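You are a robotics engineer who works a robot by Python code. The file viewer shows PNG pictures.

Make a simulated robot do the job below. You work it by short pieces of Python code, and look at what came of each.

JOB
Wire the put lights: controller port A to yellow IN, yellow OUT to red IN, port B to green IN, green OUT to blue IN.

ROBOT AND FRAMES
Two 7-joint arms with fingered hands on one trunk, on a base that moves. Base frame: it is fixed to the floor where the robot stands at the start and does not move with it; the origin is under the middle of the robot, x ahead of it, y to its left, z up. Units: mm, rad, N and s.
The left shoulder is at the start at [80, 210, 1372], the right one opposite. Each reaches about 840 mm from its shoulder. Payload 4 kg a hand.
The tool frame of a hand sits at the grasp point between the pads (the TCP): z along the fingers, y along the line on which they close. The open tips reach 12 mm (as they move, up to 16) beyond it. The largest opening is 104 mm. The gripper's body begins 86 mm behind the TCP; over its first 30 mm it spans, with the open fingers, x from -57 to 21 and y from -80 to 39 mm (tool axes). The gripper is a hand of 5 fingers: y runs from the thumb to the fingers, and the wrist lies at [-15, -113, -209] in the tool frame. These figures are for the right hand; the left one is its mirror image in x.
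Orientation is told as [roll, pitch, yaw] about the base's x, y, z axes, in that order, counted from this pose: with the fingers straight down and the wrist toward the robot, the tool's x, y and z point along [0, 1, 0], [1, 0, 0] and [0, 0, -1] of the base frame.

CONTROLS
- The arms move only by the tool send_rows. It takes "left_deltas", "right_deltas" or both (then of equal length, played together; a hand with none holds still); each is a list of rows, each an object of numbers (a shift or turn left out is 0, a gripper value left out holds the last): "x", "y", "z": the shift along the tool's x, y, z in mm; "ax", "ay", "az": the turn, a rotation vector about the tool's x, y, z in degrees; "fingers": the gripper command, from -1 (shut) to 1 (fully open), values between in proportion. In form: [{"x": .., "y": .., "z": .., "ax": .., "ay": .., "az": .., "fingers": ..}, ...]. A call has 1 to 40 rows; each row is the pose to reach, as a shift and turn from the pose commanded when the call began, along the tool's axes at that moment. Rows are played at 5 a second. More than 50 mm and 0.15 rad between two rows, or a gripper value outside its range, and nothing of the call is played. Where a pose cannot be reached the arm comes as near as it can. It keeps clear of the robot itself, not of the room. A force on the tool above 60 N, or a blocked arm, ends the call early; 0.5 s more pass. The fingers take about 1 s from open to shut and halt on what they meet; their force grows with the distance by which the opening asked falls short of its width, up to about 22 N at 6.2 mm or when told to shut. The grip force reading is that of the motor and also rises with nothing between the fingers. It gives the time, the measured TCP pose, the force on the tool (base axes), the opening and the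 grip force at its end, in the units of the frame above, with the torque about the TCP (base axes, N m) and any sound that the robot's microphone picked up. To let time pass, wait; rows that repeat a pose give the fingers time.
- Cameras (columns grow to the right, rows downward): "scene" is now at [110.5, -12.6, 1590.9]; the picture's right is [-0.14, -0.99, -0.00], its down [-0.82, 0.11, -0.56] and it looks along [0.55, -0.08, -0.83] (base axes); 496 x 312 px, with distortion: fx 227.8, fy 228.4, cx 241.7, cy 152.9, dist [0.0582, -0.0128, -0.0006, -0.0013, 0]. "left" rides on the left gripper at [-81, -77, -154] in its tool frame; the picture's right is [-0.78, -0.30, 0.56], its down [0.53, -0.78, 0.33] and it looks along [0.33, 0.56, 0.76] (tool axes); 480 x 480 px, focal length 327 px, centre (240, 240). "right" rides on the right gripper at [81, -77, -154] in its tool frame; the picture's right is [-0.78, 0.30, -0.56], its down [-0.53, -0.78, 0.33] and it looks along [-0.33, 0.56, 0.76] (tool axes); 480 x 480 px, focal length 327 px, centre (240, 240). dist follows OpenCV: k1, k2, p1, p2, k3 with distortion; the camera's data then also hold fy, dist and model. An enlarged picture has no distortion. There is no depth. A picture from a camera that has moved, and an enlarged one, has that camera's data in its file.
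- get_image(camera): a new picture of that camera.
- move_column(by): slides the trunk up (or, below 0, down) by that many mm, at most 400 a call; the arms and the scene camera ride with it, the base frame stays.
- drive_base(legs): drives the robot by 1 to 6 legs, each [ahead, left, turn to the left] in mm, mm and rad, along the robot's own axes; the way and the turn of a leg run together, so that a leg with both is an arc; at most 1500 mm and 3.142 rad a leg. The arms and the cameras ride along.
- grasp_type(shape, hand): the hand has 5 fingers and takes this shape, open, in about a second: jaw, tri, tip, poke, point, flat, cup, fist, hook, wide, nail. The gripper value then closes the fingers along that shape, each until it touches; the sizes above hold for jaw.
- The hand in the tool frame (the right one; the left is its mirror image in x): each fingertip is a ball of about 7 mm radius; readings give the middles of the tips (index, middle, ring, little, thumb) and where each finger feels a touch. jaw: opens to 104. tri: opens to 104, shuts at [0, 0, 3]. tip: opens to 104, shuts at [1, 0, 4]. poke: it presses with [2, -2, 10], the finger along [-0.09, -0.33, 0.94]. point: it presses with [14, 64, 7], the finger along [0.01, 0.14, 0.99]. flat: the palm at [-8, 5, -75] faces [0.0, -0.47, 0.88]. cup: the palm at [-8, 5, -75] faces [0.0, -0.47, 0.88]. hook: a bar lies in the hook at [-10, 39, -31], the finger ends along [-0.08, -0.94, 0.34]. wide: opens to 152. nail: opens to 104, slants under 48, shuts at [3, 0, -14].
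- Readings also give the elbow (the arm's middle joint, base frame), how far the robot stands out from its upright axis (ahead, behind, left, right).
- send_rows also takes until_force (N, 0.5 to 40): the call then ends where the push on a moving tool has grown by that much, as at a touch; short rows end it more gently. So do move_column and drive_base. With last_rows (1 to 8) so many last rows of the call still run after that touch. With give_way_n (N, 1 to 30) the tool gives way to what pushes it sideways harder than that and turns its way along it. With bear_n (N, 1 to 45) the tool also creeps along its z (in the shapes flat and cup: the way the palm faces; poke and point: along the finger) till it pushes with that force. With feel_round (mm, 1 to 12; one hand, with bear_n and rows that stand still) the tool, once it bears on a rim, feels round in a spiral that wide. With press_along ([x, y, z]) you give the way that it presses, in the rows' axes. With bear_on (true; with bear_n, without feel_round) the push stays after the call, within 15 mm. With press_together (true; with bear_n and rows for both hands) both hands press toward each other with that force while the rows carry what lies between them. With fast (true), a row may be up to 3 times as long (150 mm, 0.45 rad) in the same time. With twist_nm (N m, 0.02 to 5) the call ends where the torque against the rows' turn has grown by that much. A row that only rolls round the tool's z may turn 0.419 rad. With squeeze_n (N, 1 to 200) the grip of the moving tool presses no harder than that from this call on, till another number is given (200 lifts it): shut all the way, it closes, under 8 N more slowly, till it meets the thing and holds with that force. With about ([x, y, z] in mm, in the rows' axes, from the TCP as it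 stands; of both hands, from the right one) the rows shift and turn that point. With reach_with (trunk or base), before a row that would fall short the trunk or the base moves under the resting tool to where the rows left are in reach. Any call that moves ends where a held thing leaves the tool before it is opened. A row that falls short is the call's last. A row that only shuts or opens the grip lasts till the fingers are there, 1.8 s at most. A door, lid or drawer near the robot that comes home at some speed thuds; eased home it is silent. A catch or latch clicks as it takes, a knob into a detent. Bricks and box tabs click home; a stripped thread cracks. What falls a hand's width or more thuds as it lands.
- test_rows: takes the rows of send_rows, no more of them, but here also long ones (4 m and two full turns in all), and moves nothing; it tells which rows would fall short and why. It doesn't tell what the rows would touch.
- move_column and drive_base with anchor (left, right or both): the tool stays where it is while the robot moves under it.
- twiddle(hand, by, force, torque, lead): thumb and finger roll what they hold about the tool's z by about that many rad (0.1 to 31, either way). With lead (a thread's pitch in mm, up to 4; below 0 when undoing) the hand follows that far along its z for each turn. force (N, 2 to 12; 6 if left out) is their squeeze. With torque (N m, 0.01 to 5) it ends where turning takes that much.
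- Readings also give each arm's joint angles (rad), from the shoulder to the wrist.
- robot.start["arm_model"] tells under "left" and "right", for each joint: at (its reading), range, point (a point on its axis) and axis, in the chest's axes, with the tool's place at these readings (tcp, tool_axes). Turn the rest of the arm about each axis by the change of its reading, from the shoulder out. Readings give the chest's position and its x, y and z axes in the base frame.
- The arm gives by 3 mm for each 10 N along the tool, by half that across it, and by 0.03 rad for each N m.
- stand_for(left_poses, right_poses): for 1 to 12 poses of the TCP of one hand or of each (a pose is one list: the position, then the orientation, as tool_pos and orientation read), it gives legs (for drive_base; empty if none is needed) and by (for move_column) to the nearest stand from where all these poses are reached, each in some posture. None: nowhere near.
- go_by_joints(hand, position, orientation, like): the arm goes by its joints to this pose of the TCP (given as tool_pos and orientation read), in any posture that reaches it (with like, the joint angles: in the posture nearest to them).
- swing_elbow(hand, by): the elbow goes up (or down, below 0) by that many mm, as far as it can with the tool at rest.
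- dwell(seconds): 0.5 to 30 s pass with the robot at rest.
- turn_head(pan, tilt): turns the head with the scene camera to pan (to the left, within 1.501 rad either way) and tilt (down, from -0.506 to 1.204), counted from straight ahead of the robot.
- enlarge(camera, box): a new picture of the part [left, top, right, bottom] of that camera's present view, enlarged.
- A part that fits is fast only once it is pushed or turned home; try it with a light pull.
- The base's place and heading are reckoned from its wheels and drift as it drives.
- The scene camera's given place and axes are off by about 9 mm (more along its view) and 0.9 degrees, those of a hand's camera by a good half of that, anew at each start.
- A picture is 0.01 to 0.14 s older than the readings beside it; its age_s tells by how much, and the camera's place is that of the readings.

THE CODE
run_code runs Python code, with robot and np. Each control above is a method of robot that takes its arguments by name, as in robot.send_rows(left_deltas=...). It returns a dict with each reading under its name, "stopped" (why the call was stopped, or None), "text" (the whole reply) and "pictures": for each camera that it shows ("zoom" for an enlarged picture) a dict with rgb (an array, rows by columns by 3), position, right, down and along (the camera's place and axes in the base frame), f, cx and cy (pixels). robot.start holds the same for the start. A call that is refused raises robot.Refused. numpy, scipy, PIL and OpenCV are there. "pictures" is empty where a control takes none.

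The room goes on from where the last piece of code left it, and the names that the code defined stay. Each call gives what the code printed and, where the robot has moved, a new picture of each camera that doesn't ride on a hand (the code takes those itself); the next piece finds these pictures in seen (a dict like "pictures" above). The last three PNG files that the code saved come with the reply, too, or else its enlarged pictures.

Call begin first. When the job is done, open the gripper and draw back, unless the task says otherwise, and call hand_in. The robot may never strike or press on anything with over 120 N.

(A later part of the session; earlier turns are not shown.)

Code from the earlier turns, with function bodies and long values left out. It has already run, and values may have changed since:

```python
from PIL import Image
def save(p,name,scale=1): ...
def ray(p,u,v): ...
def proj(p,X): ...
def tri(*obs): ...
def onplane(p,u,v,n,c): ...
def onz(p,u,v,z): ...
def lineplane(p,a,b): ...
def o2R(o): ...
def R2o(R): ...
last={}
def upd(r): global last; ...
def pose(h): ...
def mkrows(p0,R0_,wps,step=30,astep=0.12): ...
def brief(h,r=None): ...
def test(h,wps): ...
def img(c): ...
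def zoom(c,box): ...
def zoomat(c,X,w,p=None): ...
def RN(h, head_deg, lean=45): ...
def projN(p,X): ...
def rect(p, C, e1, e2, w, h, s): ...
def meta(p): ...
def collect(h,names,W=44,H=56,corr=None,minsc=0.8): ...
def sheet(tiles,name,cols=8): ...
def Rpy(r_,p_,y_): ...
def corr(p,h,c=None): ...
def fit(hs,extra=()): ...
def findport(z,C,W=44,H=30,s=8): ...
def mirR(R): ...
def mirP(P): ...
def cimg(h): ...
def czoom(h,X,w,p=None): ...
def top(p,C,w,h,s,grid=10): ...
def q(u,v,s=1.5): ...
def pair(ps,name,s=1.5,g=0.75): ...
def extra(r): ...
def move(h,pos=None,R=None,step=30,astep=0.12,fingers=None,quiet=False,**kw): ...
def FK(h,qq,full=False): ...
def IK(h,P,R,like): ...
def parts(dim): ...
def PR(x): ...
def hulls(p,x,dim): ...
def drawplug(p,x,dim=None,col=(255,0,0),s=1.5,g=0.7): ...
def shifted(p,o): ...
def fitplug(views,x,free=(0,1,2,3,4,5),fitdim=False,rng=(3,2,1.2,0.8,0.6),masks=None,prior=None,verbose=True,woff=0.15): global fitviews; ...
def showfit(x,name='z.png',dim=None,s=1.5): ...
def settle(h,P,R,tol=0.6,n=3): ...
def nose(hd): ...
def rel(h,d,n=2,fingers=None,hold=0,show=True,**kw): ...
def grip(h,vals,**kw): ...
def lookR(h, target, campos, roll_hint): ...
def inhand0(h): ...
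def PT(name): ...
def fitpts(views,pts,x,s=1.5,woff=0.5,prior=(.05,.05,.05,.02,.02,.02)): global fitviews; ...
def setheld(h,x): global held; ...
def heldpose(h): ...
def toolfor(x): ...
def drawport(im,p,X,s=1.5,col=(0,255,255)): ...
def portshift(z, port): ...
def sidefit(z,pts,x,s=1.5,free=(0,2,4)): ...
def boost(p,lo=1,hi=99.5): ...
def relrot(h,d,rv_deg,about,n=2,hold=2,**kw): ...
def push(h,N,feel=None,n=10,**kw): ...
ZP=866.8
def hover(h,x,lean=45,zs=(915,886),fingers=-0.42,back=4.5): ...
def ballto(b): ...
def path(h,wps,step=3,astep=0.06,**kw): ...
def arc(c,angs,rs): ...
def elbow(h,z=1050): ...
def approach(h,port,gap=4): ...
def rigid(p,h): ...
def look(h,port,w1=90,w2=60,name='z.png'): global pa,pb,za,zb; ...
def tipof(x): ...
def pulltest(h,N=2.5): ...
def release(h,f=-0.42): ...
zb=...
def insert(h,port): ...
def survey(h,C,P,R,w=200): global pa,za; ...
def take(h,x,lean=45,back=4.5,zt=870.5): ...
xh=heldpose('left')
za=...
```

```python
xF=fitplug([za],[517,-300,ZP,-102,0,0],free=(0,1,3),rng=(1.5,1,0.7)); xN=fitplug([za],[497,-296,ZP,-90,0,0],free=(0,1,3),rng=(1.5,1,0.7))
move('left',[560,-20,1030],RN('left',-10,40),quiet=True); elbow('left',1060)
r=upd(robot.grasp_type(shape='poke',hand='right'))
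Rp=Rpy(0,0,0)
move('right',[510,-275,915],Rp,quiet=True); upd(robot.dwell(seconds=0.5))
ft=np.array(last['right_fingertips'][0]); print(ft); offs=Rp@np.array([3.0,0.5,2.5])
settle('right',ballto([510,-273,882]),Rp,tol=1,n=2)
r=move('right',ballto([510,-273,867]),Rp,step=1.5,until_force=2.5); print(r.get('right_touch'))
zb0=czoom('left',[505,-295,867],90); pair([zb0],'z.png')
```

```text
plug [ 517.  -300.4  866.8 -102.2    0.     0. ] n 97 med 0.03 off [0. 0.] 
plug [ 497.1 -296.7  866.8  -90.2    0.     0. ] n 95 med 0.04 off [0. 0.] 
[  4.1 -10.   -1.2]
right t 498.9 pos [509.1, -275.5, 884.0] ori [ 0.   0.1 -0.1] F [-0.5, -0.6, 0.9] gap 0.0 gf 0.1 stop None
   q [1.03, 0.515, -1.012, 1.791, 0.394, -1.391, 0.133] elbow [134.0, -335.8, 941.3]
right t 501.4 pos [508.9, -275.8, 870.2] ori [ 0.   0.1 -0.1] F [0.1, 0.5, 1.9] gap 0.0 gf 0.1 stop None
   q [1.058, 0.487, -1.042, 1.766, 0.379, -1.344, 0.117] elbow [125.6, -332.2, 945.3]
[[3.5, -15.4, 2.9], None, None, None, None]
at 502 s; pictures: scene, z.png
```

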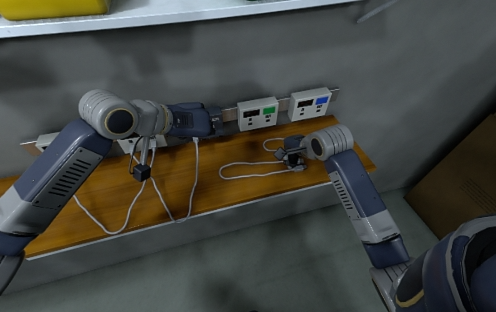

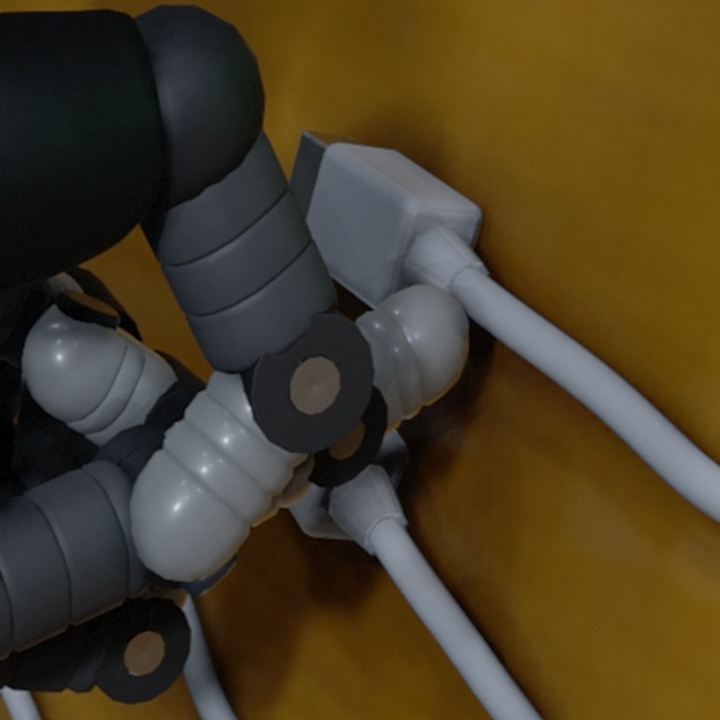

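```python
print(last['right_fingertips'])
rel('right',[0,0,-2.5],n=2,until_force=3)
rel('right',[-14,-2,0],n=7)
zb0=czoom('left',[500,-295,867],90)
rel('right',[3,0,0],n=1,show=False); p0,R0_=pose('right'); move('right',p0+[0,0,40],R0_,step=8,quiet=True)
move('right',[545,-345,975],Rpy(0,0,20),quiet=True); upd(robot.dwell(seconds=0.5))
pa=cimg('right'); za=czoom('right',[500,-300,867],170,pa)
Image.fromarray(top(za,[500,-300,872],130,110,7,10)).save('t.png'); pair([zb0],'z.png')
```

```text
[[5.1, -11.7, -1.4], [-9.3, -3.1, -46.6], [-25.0, -7.5, -54.9], [-36.0, -8.7, -61.1], [16.1, 8.1, -39.2]]
right t 503.0 pos [509.9, -277.2, 867.4] ori [ 0.   0.1 -0.1] F [-0.5, 0.7, 0.0] gap 0.0 gf 0.0 stop None
   q [1.061, 0.48, -1.045, 1.761, 0.375, -1.335, 0.112] elbow [127.4, -328.9, 944.2]
   tips [4.2, -10.7, -0.9] [15.9, 5.9, -39.1] touch None mean None
right t 504.9 pos [494.8, -278.0, 868.1] ori [ 0.   0.1 -0.1] F [0.6, 0.2, 0.0] gap 0.0 gf 0.0 stop None
   q [1.115, 0.429, -1.056, 1.813, 0.361, -1.356, 0.073] elbow [115.6, -318.6, 936.3]
   tips [4.0, -11.2, -1.3] [15.9, 5.9, -39.1] touch None mean None
at 508 s; pictures: scene, t.png, z.png
```

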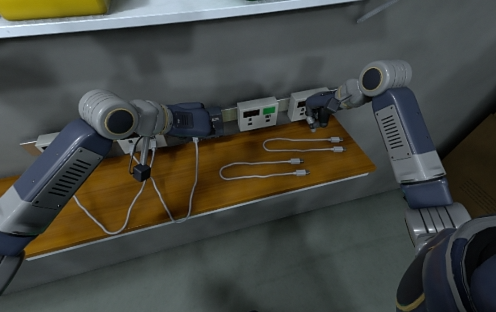

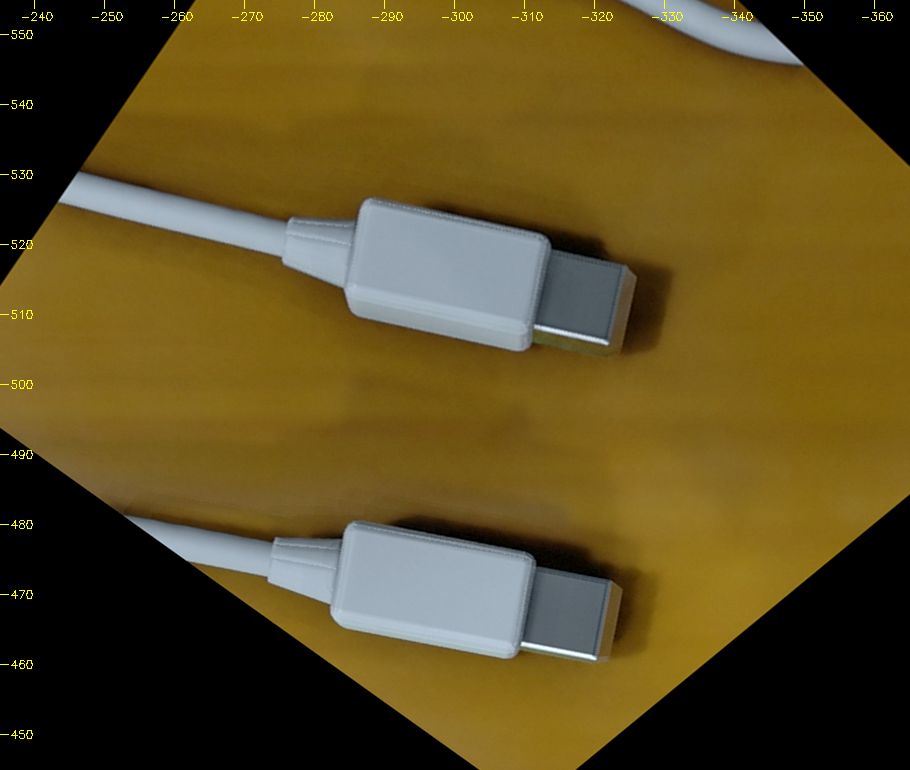

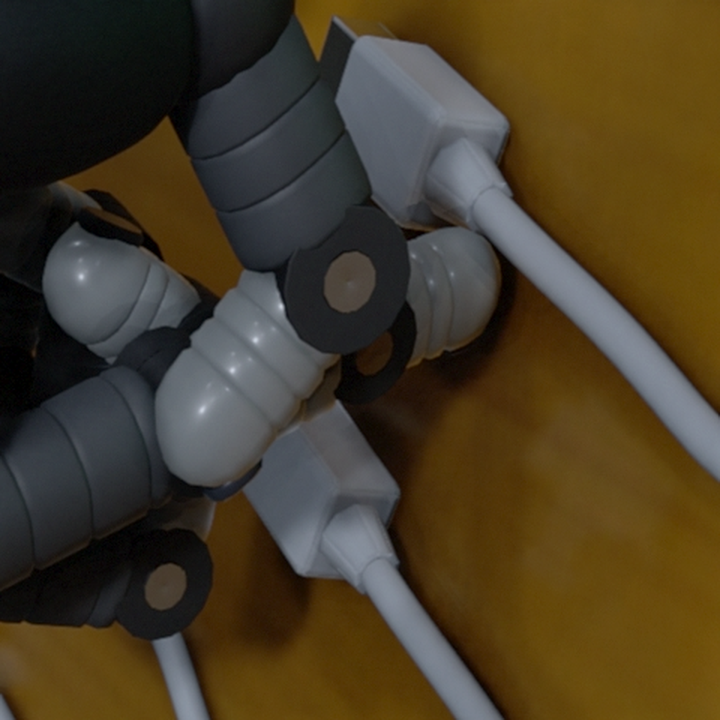

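```python
xp=fitplug([za],[517,-300,ZP,-102,0,0],free=(0,1,3),rng=(2,1.5,1,0.7))
move('left',[575,150,1025],RN('left',-20,45),quiet=True); elbow('left',1060)
upd(robot.grasp_type(shape='tip',hand='right'))
x2=hover('right',xp); print(last['right_fingertips'])
```

```text
plug [ 516.8 -299.6  866.8 -102.2    0.     0. ] n 95 med 0.07 off [0. 0.] 
right t 516.8 pos [518.8, -294.4, 886.1] ori [-45.   -0.1 -12.4] F [-0.5, 0.4, -0.2] gap 29.9 gf 0.0 stop None
   q [0.658, 0.759, -1.372, 1.559, -0.239, -1.772, 0.524] elbow [231.4, -347.5, 994.7]
plug [ 515.9 -297.   866.8 -102.     0.     0. ] n 65 med 0.06 off [0. 0.] 
[[0.4, 21.8, 4.0], [-9.3, -4.6, -46.9], [-25.0, -7.5, -54.9], [-36.6, -7.9, -61.7], [0.9, -23.1, 3.1]]
at 517 s; pictures: scene, z.png
```

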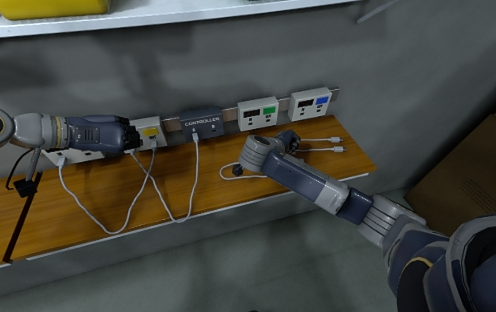

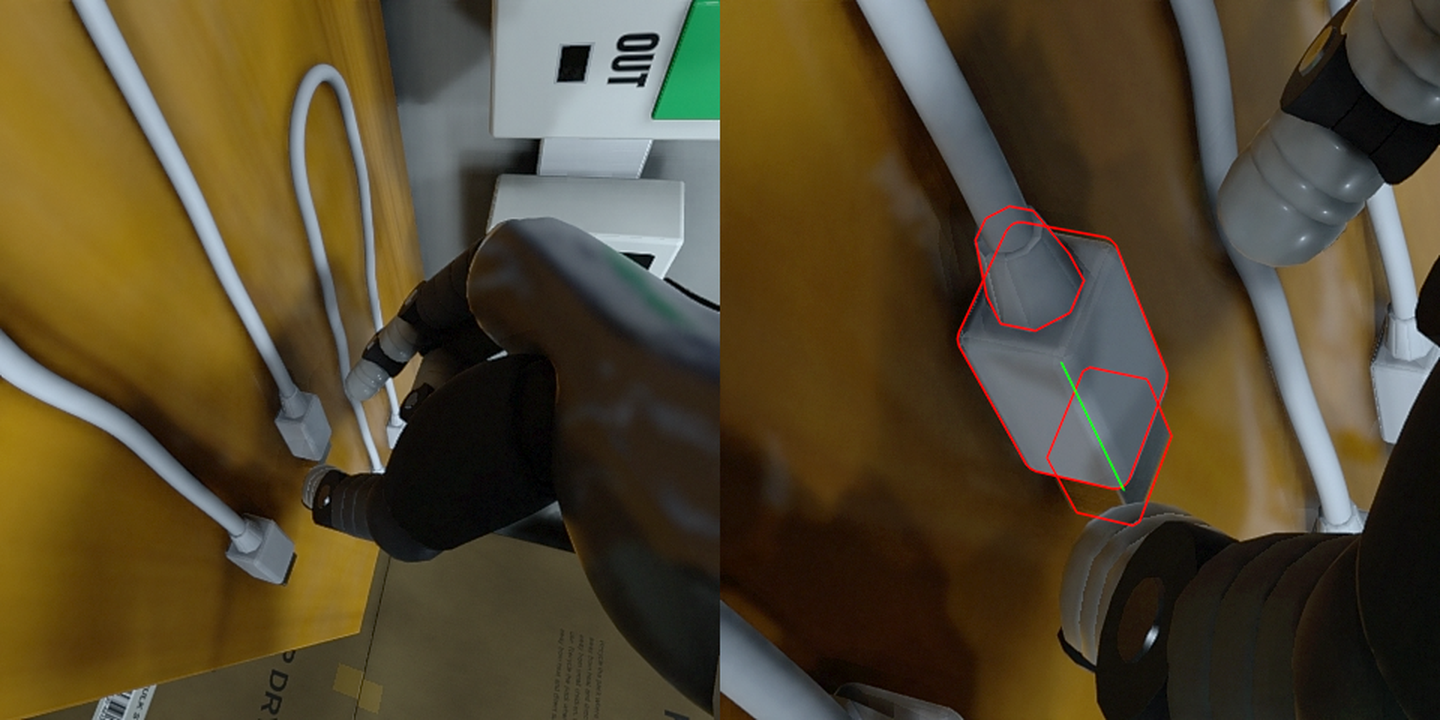

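```python
take('right',xp)
p0,R0_=pose('right')
move('right',p0+[3,0,20],R0_,step=6,quiet=True)
move('right',[580,-260,915],RN('right',-70,45),step=7,astep=0.08)
z1=zoom('scene',[170,100,380,232])
move('right',[592,-190,935],RN('right',-40,45),step=7,astep=0.08); elbow('right',1030)
z2=zoom('scene',[170,100,380,232]); pair([z1,z2],'z.png',1.5)
```

```text
right t 517.5 pos [518.2, -295.4, 878.7] ori [-45.1   0.  -11.9] F [-0.6, 0.5, 0.2] gap 29.9 gf 0.1 stop None
   q [0.674, 0.742, -1.388, 1.553, -0.251, -1.747, 0.529] elbow [224.1, -349.4, 991.8]
z [ 518.1 -298.4  871.2] [[3.2, 23.5, 12.2], None, None, None, [2.5, -27.0, 11.0]]
  up [ 517.3 -295.7  870.4] [[2.8, 23.8, 12.7], None, None, None, [3.4, -26.3, 11.8]]
  up [ 515.5 -296.5  872.5] None
right t 523.0 pos [515.5, -296.4, 872.6] ori [-44.7   0.  -12.2] F [-0.9, -0.7, 1.4] gap 16.3 gf 22.0 stop None
   q [0.677, 0.73, -1.389, 1.543, -0.257, -1.737, 0.539] elbow [218.7, -350.1, 986.5]
   tips [1.2, 12.1, 1.4] [-0.9, -11.2, 0.8] touch [[1.0, 7.8, 2.9], None, None, None, [-0.4, -7.3, 0.8]] mean [-0.17, -0.02, 0.33]
right t 527.1 pos [577.3, -259.9, 915.2] ori [-44.8   0.3  19.8] F [0.6, 0.7, -0.6] gap 14.9 gf 22.2 stop None
   q [0.799, 0.855, -1.449, 1.677, -0.033, -1.349, 0.178] elbow [218.9, -384.6, 1017.2]
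right t 530.0 pos [593.1, -189.7, 934.8] ori [-45.3  -0.3  50.1] F [0.5, 0.0, -0.2] gap 14.9 gf 21.7 stop None
   q [0.894, 0.963, -1.531, 1.754, 0.288, -0.974, -0.169] elbow [217.8, -416.2, 1039.7]
at 530 s; pictures: scene, z.png
```

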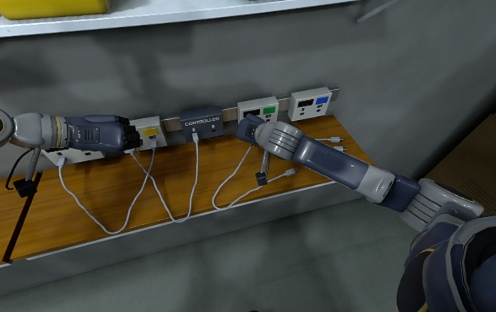

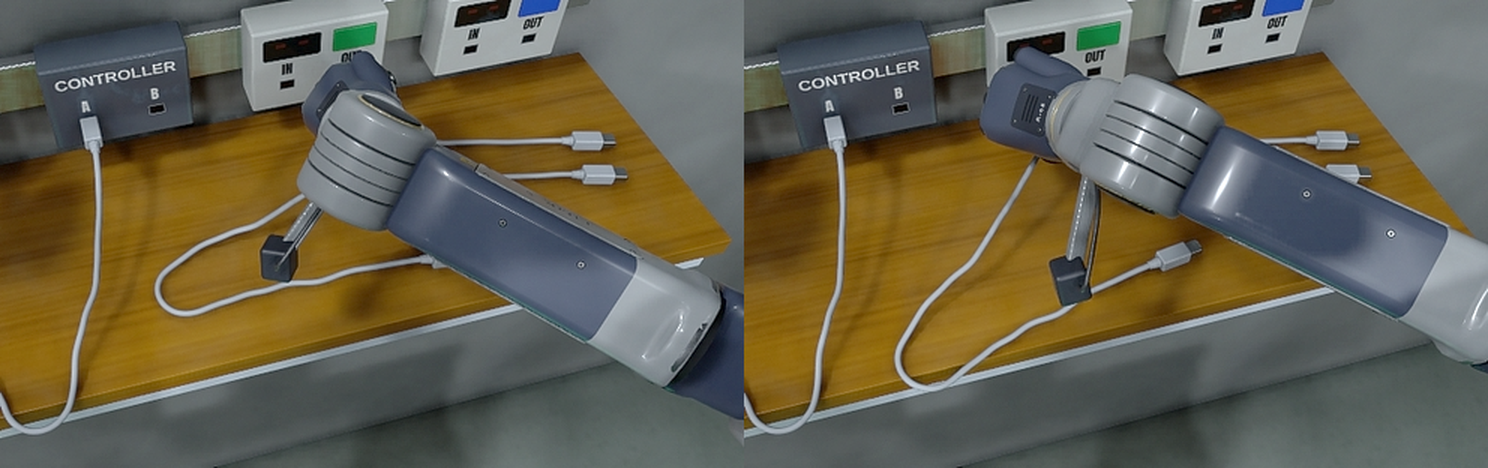

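```python
move('right',[598,-125,947],RN('right',-20,45),step=7,astep=0.08); elbow('right',1030)
z1=zoom('scene',[170,100,380,232])
S=corr(img('scene'),'scene')
pair([z1],'z.png',2)
```

```text
right t 532.6 pos [598.9, -125.9, 947.0] ori [-44.8   0.4  70.1] F [0.0, 0.4, 0.0] gap 14.3 gf 21.7 stop None
   q [0.831, 1.126, -1.574, 1.703, 0.651, -0.754, -0.44] elbow [249.8, -425.6, 1083.4]
at 534 s; pictures: scene, z.png
```

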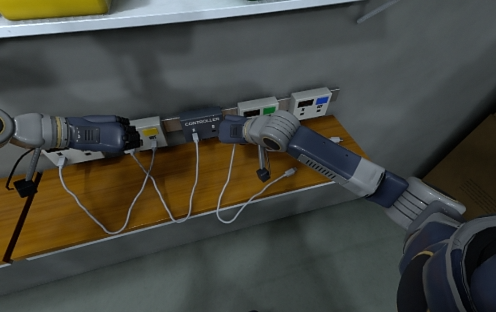

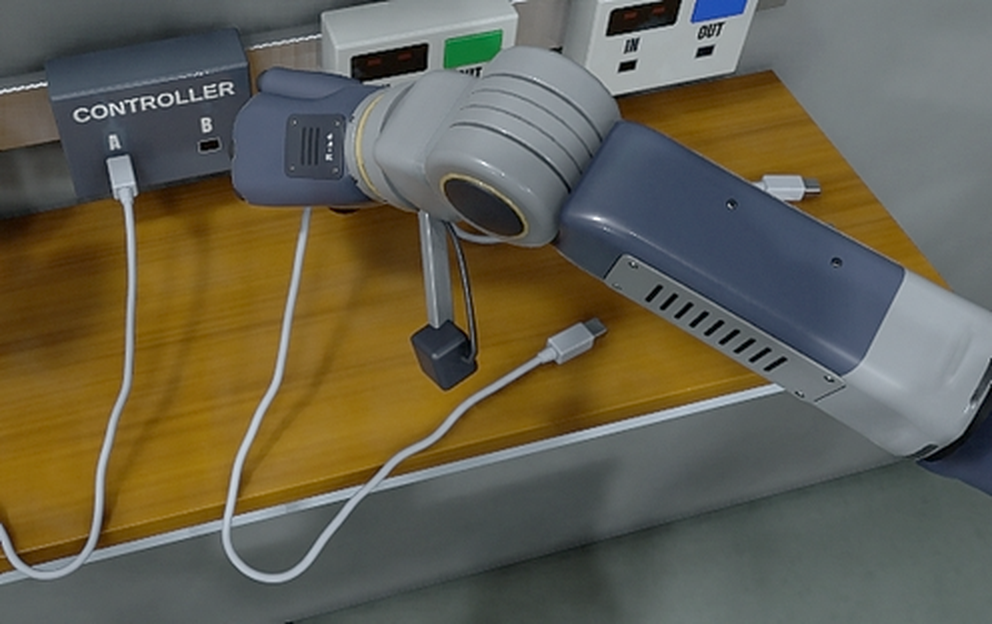

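```python
move('right',[598,-66,946],RN('right',0,45),step=8,astep=0.08); elbow('right',1040)
x0=inhand0('right'); setheld('right',x0)
look('right','B',w2=70)
```

```text
right t 535.8 pos [598.9, -66.9, 947.1] ori [-45.1  -0.1  90. ] F [0.1, 0.1, -0.2] gap 14.3 gf 22.0 stop None
   q [0.745, 1.059, -1.454, 1.581, 1.107, -0.705, -1.093] elbow [258.1, -401.4, 1067.1]
held [601.7 -65.5 943.5  -0.    0.1   0.1] port score 0.91 [ 0.   0.4 -0.2]
at 538 s; pictures: scene, z.png
```

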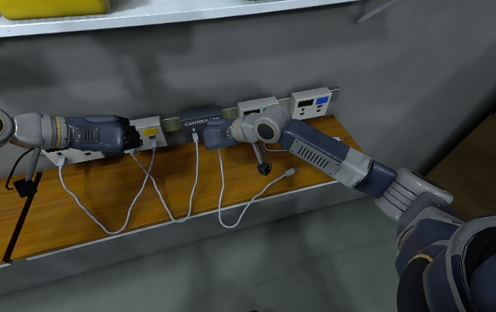

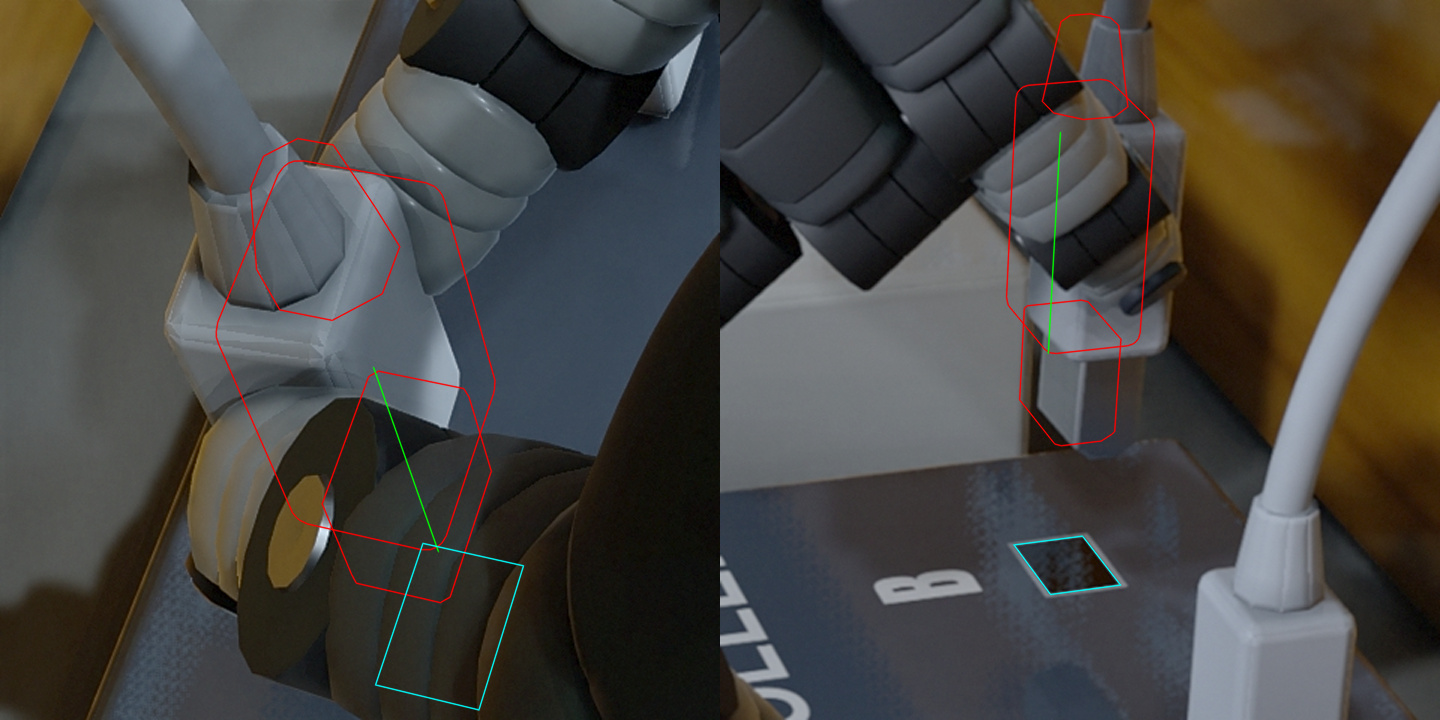

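```python
x=fitpts([za,zb],[dict(rul=(378,182),rdr=(168,328),b=(238,160),ful=(458,380),rur=(325,352)),dict(fdl=(445,345),ful=(355,355),fur=(310,318),rdl=(463,132),tdl=(420,440),tul=(357,448),tur=(320,405),b=(400,22))],heldpose('right'))
showfit(x,'z2.png'); setheld('right',x)
approach('right','B')
```

```text
plug [602.3 -65.  940.2   0.6   1.7  -1.9] off [ 0.3 -0.1  0.1 -0.3] res [ 0.2 -0.4  0.1  0.1  0.2  0.9 -0.5 -0.8 -0.2  0.1 -0.4  0.3  0.1  0.1  0.2 -1.  -0.  -0.2 -0.5 -0.1  0.  -0.3  0.1  0.   0.2  0.8]
right t 540.6 pos [610.7, -65.7, 948.1] ori [-43.3  -1.9  89.1] F [-0.1, 0.1, -1.5] gap 14.6 gf 22.4 stop None
   q [0.693, 0.991, -1.323, 1.518, 1.126, -0.778, -1.168] elbow [257.9, -382.7, 1044.0]
held [615.6 -65.2 941.6  -0.3  -0.   -0. ] port score 0.78 [ 0.   0.3 -0.2]
at 541 s; pictures: scene, z2.png, z.png
```

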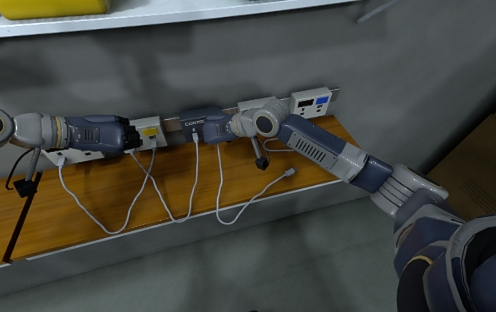

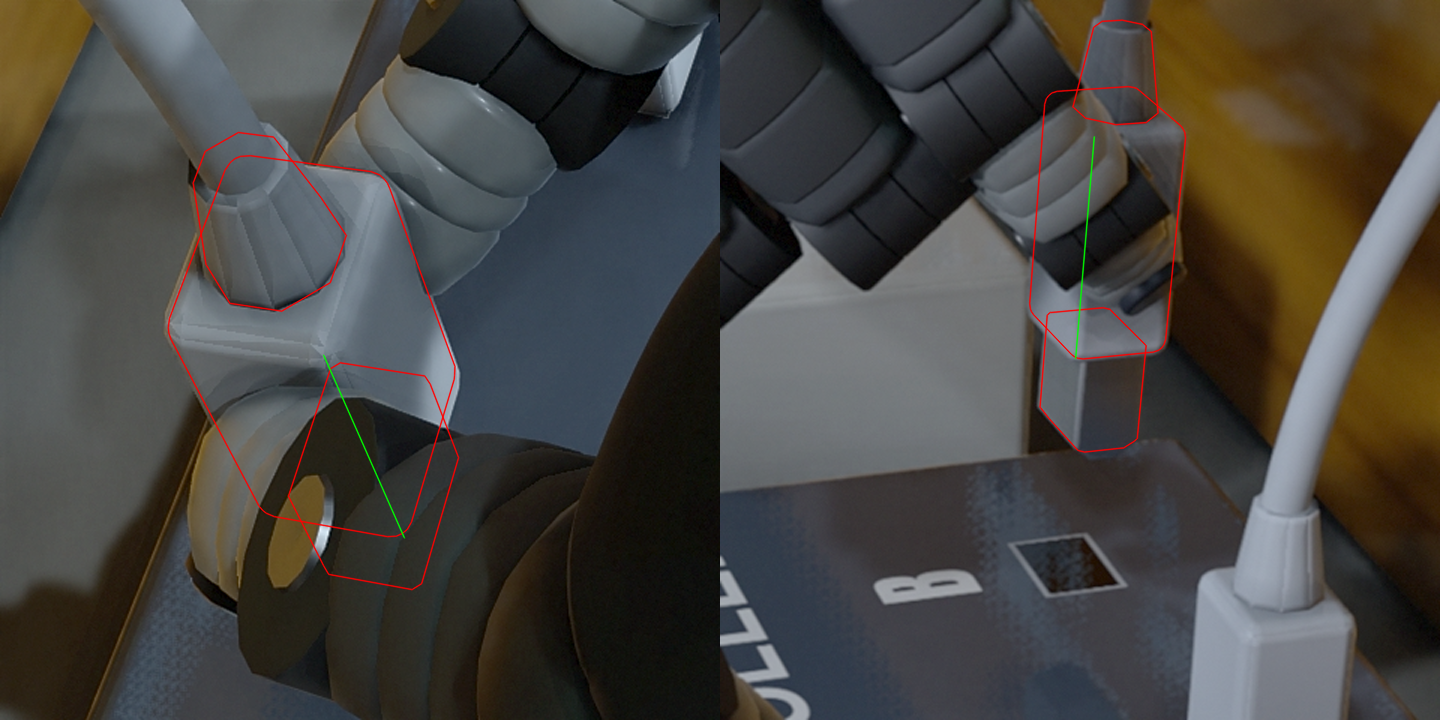

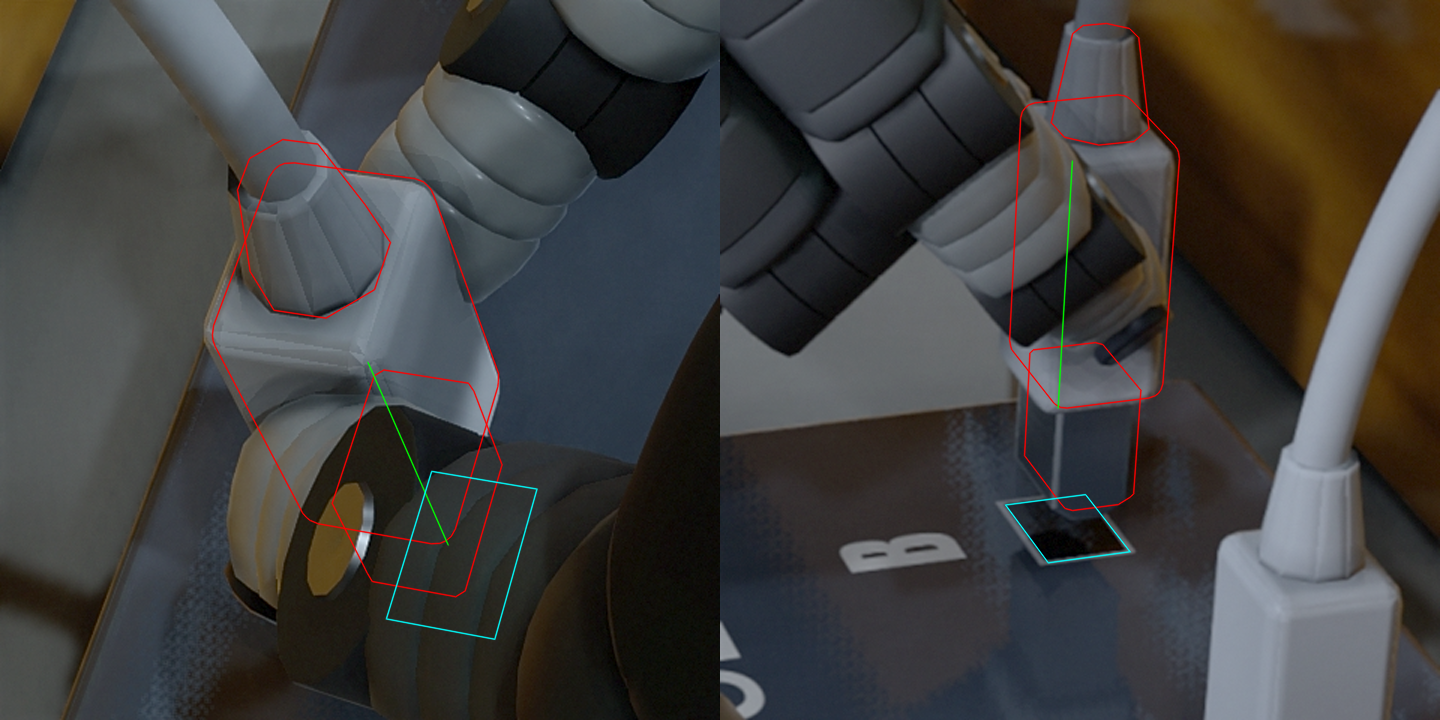

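```python
ok=insert('right','B')
```

```text
["stopped in row 9 (right hand): the force on the tool changed by as much as was asked; the commanded pose now lies on the row's line, as far along as the tool got"]
right t 544.0 pos [619.9, -64.8, 948.8] ori [-43.3  -1.9  89. ] F [-2.2, -1.0, -0.7] gap 14.7 gf 22.2 stop stopped in row 9 (right hand): the force on the tool changed by as much as was asked; the commanded pose now lies on the row's line, as far along as the tool got
   q [0.667, 1.0, -1.311, 1.482, 1.14, -0.773, -1.182] elbow [265.7, -379.4, 1048.2]
['the right tool went since the first touch: [4.9, 0.2, 1.1]', 'stopped in row 10 (right hand): it sank and bears again, or is held from two sides; the commanded pose is now the measured one']
right t 550.0 pos [624.7, -62.4, 950.8] ori [-41.   -0.4  88.3] F [-4.6, -0.8, -0.2] gap 14.5 gf 22.0 stop stopped in row 10 (right hand): it sank and bears again, or is held from two sides; the commanded pose is now the measured one
   q [0.62, 1.04, -1.29, 1.436, 1.15, -0.822, -1.148] elbow [276.9, -373.0, 1055.6]
   tips [2.6, 10.9, 2.4] [0.5, -13.8, 2.4] touch [[2.8, 7.6, 2.4], None, None, None, [1.3, -8.2, 2.0]] mean [-7.68, -1.13, 0.57]
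depth 8.836674390009307
right t 550.8 pos [625.0, -63.4, 948.8] ori [-43.5  -1.9  88.9] F [-3.7, -1.6, -0.7] gap 14.5 gf 22.0 stop None
   q [0.649, 1.004, -1.293, 1.457, 1.148, -0.775, -1.197] elbow [266.6, -375.7, 1048.8]
   mean None
['heard: snap']
right t 553.9 pos [629.0, -63.1, 948.7] ori [-43.   -1.9  89.1] F [-16.4, -2.9, 0.5] gap 15.0 gf 22.2 stop None
   q [0.625, 1.016, -1.281, 1.414, 1.182, -0.777, -1.225] elbow [271.8, -373.3, 1049.9]
   tips [1.7, 10.2, 2.3] [2.1, -12.5, 1.4] touch [[2.4, 7.0, 2.1], None, None, None, [1.7, -7.8, 2.1]] mean [-12.97, -3.07, 1.36]
held [633.8 -62.4 942.2  -0.2  -0.2  -0.1] port score 0.31 [0.  6.2 2.3]
snap True
at 554 s; pictures: scene, z.png
```

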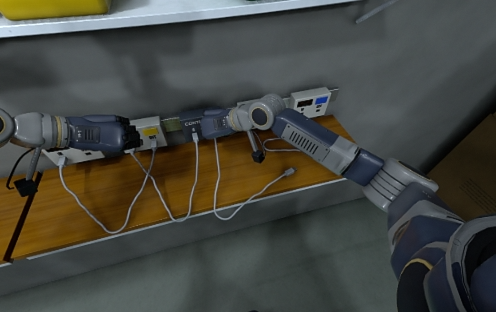

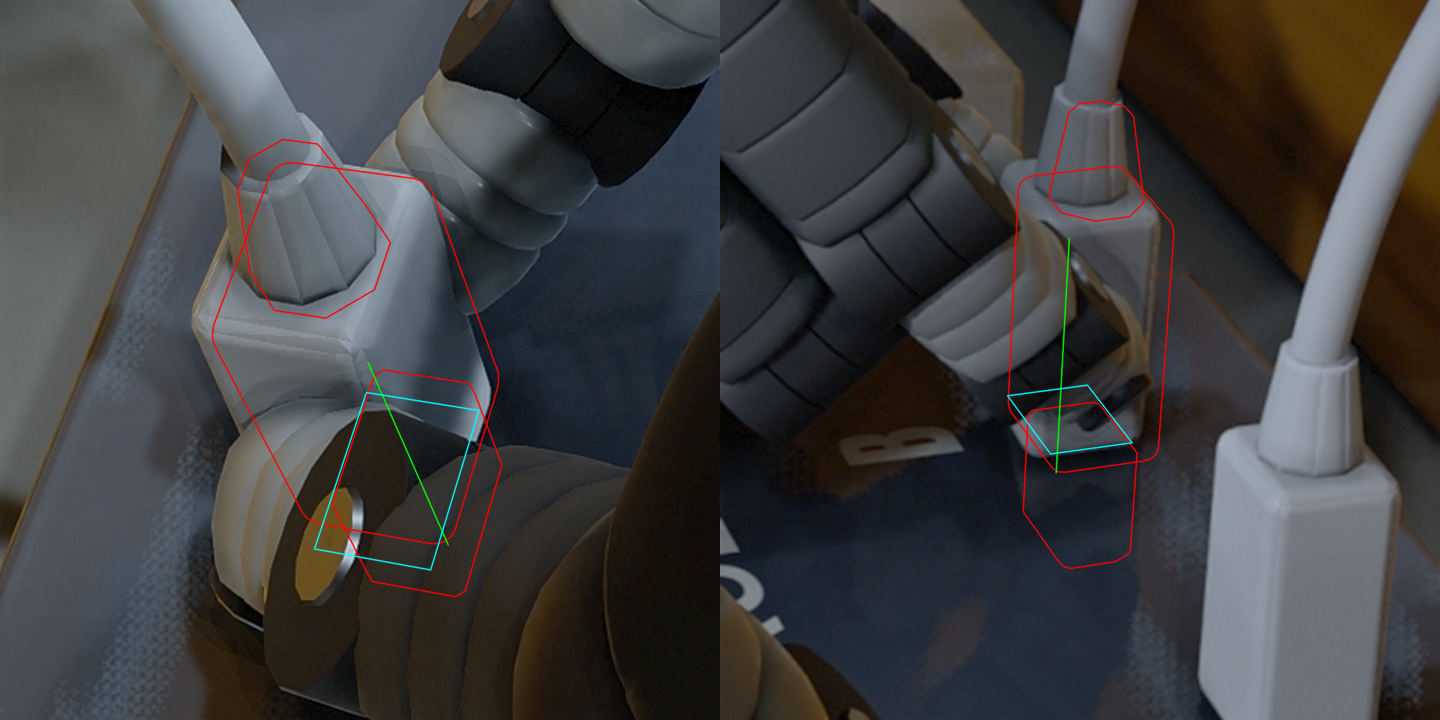

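```python
if pulltest('right'):
    release('right',-0.45)
    move('right',[570,-150,1010],RN('right',-30,25),quiet=True)
    survey('right',[485,-265,867],[520,-305,965],Rpy(0,0,20))
```

```text
back 3.0 x 629.8 F -12.5
  back 6.0 x 630.1 F -7.4
  back 9.0 x 627.5 F -2.7
  back 10.9 x 627.1 F 0.4
  back 11.7 x 626.6 F 3.1
holds [0.73, -1.56, -1.18] [626.9 -65.8 948.4]
right t 561.5 pos [627.0, -65.3, 948.7] ori [-43.6  -1.9  89. ] F [-0.9, 0.4, 1.0] gap 26.8 gf 0.1 stop None
   q [0.644, 1.002, -1.286, 1.445, 1.155, -0.775, -1.211] elbow [265.1, -371.5, 1047.1]
   tips [0.4, 21.0, 3.8] [0.0, -22.8, 3.1] touch None mean [-0.2, -0.39, -0.2]
right t 566.7 pos [522.2, -301.4, 969.0] ori [ 0.1  0.  20.2] F [0.3, 0.0, 0.8] gap 26.8 gf 0.1 stop None
   q [1.124, 0.956, -1.075, 1.682, 1.004, -1.393, -0.099] elbow [169.3, -435.2, 1034.2]
at 567 s; pictures: scene, t.png, z.png
```

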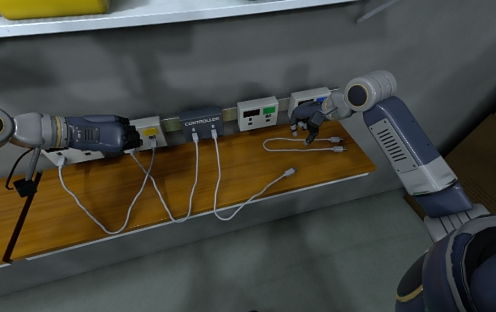

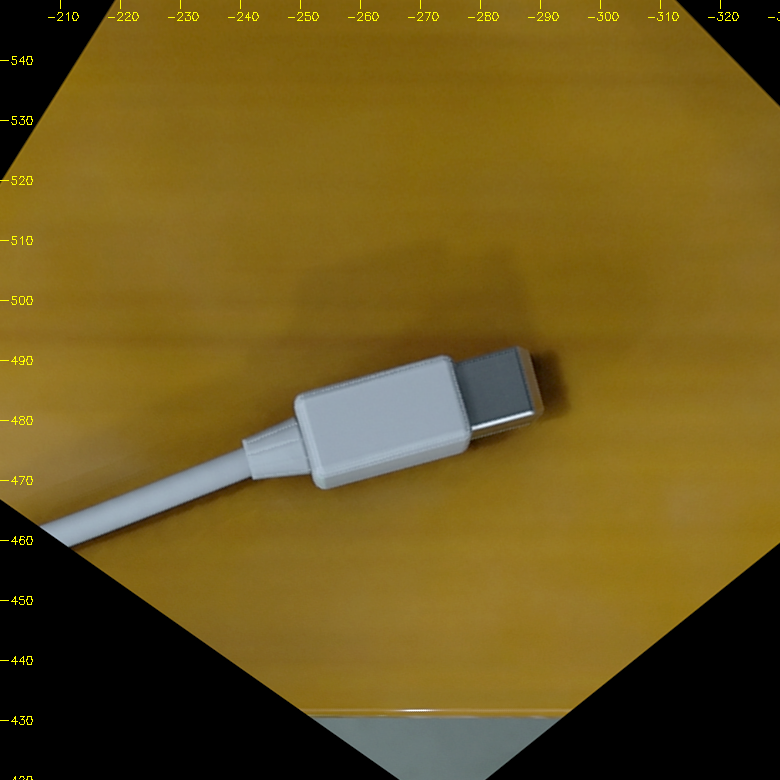

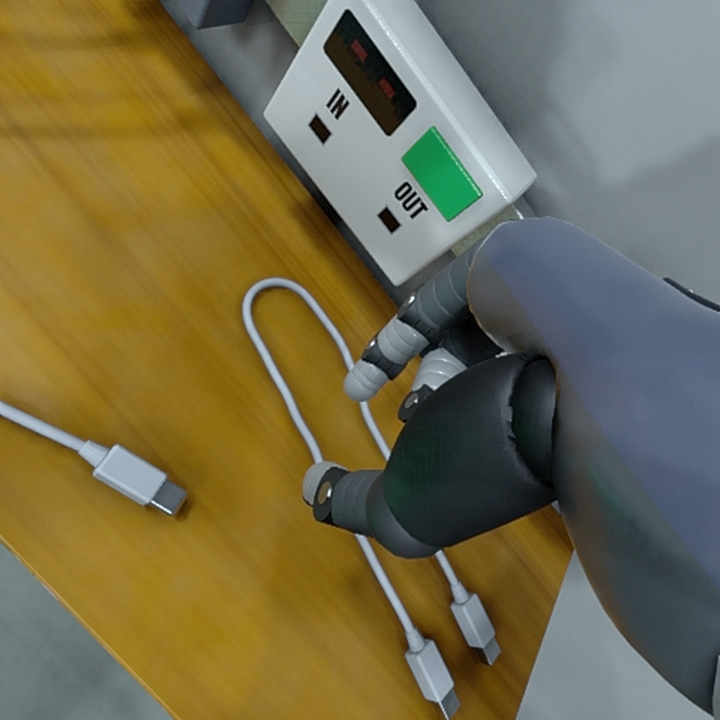

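```python
xp=fitplug([za],[480.5,-263.5,ZP,-75,0,0],free=(0,1,3),rng=(2,1.5,1,0.7))
move('left',[578,50,1025],RN('left',-20,45),quiet=True); elbow('left',1060)
x2=hover('right',xp)
take('right',xp)
```

```text
plug [ 480.7 -264.2  866.8  -74.9    0.     0. ] n 97 med 0.03 off [0. 0.] 
right t 572.7 pos [480.7, -259.6, 887.9] ori [-45.2  -0.1  15.1] F [-0.5, 0.4, -0.7] gap 28.1 gf 0.1 stop None
   q [1.056, 0.764, -1.81, 1.937, -0.22, -1.515, 0.374] elbow [168.8, -404.4, 1000.0]
plug [ 479.  -265.6  866.8  -74.3    0.     0. ] n 69 med 0.1 off [0. 0.] 
right t 573.6 pos [477.6, -260.2, 878.1] ori [-45.    0.5  14.9] F [-0.7, -0.5, 0.9] gap 28.1 gf 0.1 stop None
   q [1.07, 0.756, -1.831, 1.923, -0.225, -1.499, 0.382] elbow [163.6, -403.2, 998.6]
z [ 478.7 -260.7  871.4] None
right t 577.9 pos [478.5, -260.9, 871.8] ori [-44.7  -0.1  15.5] F [-0.4, -0.6, 1.2] gap 11.6 gf 22.5 stop None
   q [1.091, 0.752, -1.857, 1.913, -0.241, -1.464, 0.398] elbow [157.9, -406.6, 996.9]
   tips [2.1, 12.6, 3.6] [-0.1, -11.6, 1.5] touch [[0.7, 9.1, 3.2], None, None, None, [-0.3, -5.8, 1.6]] mean [-0.1, -0.06, 0.28]
at 578 s; pictures: scene, z.png
```

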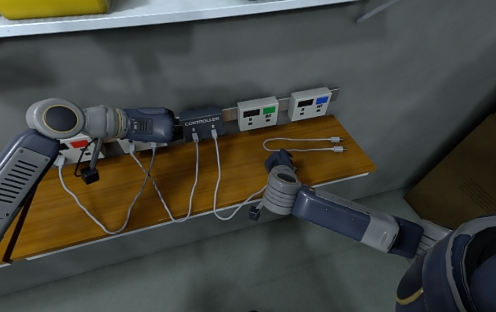

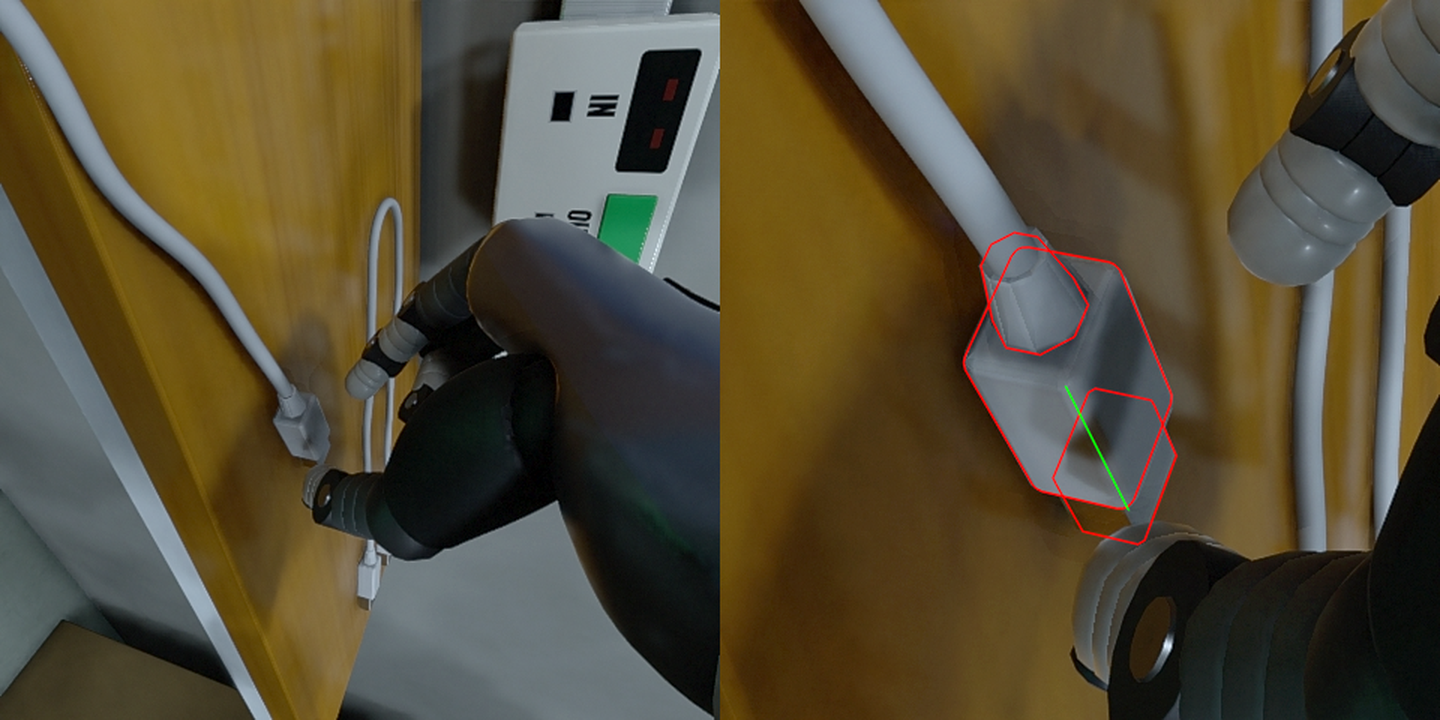

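```python
p0,R0_=pose('right')
move('right',p0+[6,0,25],R0_,step=7,quiet=True)
move('right',[550,-215,930],RN('right',-38,45),step=10,astep=0.1,quiet=True); elbow('right',1010)
move('right',[599,-186,947],RN('right',0,45),step=10,astep=0.1); elbow('right',1040)
x0=inhand0('right'); x0[2]-=2; setheld('right',x0)
look('right','gi',w2=70)
```

```text
right t 584.4 pos [599.9, -183.8, 948.9] ori [-45.    0.   90.1] F [0.3, 0.3, 0.1] gap 11.9 gf 22.3 stop None
   q [1.028, 1.236, -1.606, 1.539, 1.66, -0.616, -1.553] elbow [207.3, -464.9, 1116.0]
held [ 604.1 -184.   944.     0.     0.    -0. ] port score 0.96 [ 0.   0.1 -0.8]
at 586 s; pictures: scene, z.png
```

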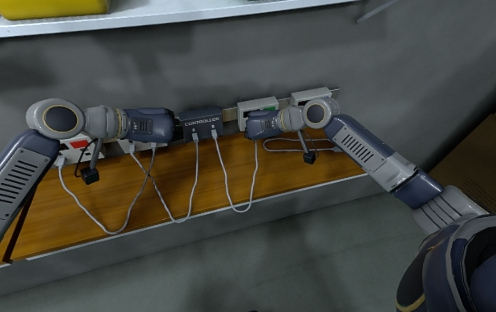

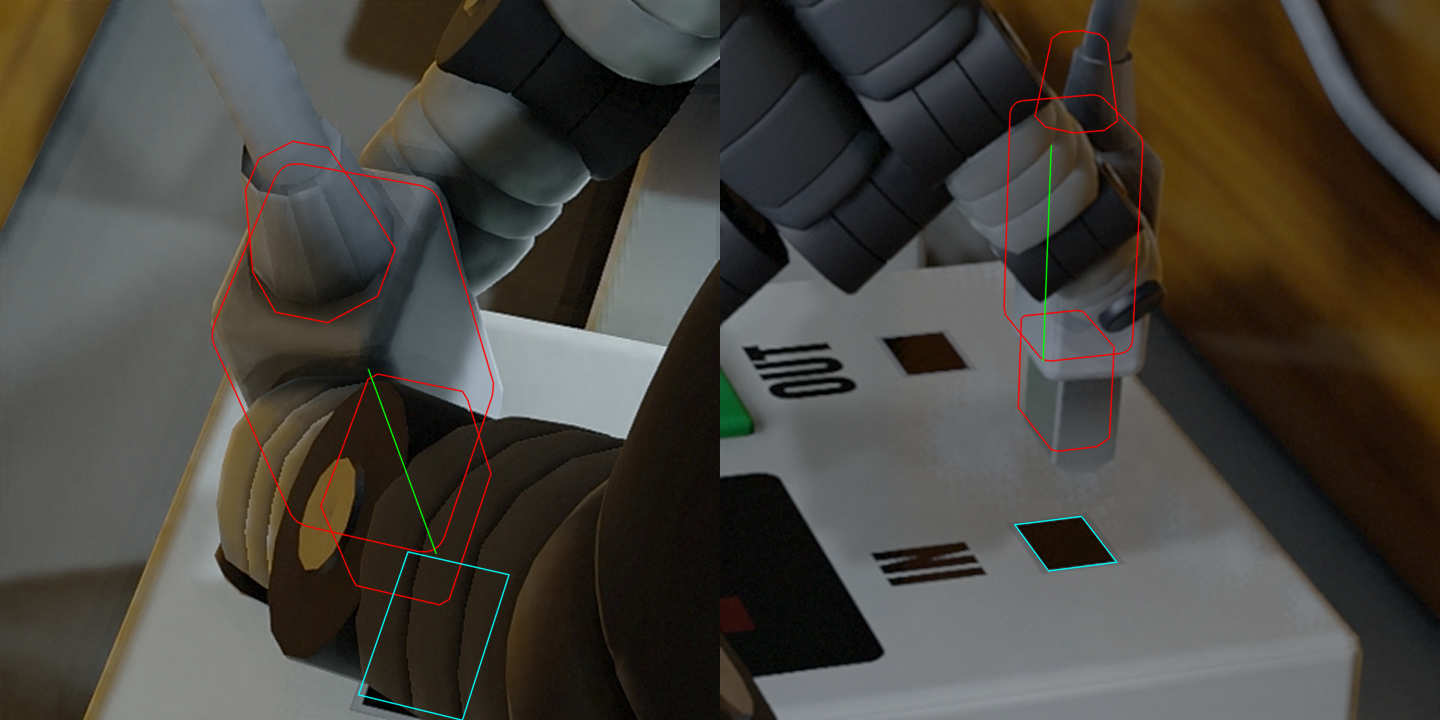

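```python
x=fitpts([za,zb],[dict(rul=(433,186),rdr=(215,315),b=(288,155),ful=(502,392)),dict(fdl=(422,368),ful=(338,376),fur=(297,330),rdl=(441,168),tdl=(393,458),tul=(337,465),tur=(302,415),b=(384,55))],heldpose('right'))
showfit(x,'z2.png'); setheld('right',x)
approach('right','gi')
```

```text
plug [ 605.9 -182.3  943.    -2.9    2.     0.3] off [-0.3 -0.3 -0.5 -0.1] res [-0.1 -0.5  0.1  0.2  0.4  0.4 -0.6 -0.3 -0.4  0.3 -0.4  0.1  0.1 -0.5  0.1 -0.4 -0.  -0.2 -0.2 -0.4  0.4  0.3  0.2  0.9]
right t 588.1 pos [610.4, -187.9, 947.1] ori [-43.1   0.3  93.2] F [0.3, 0.1, -0.2] gap 11.9 gf 21.9 stop None
   q [0.944, 1.019, -1.286, 1.438, 1.504, -0.935, -1.665] elbow [213.9, -425.0, 1050.6]
held [ 616.6 -186.   941.    -0.3    0.    -0.2] port score 0.46 [ 0.   0.  -0.8]
at 589 s; pictures: scene, z2.png, z.png
```

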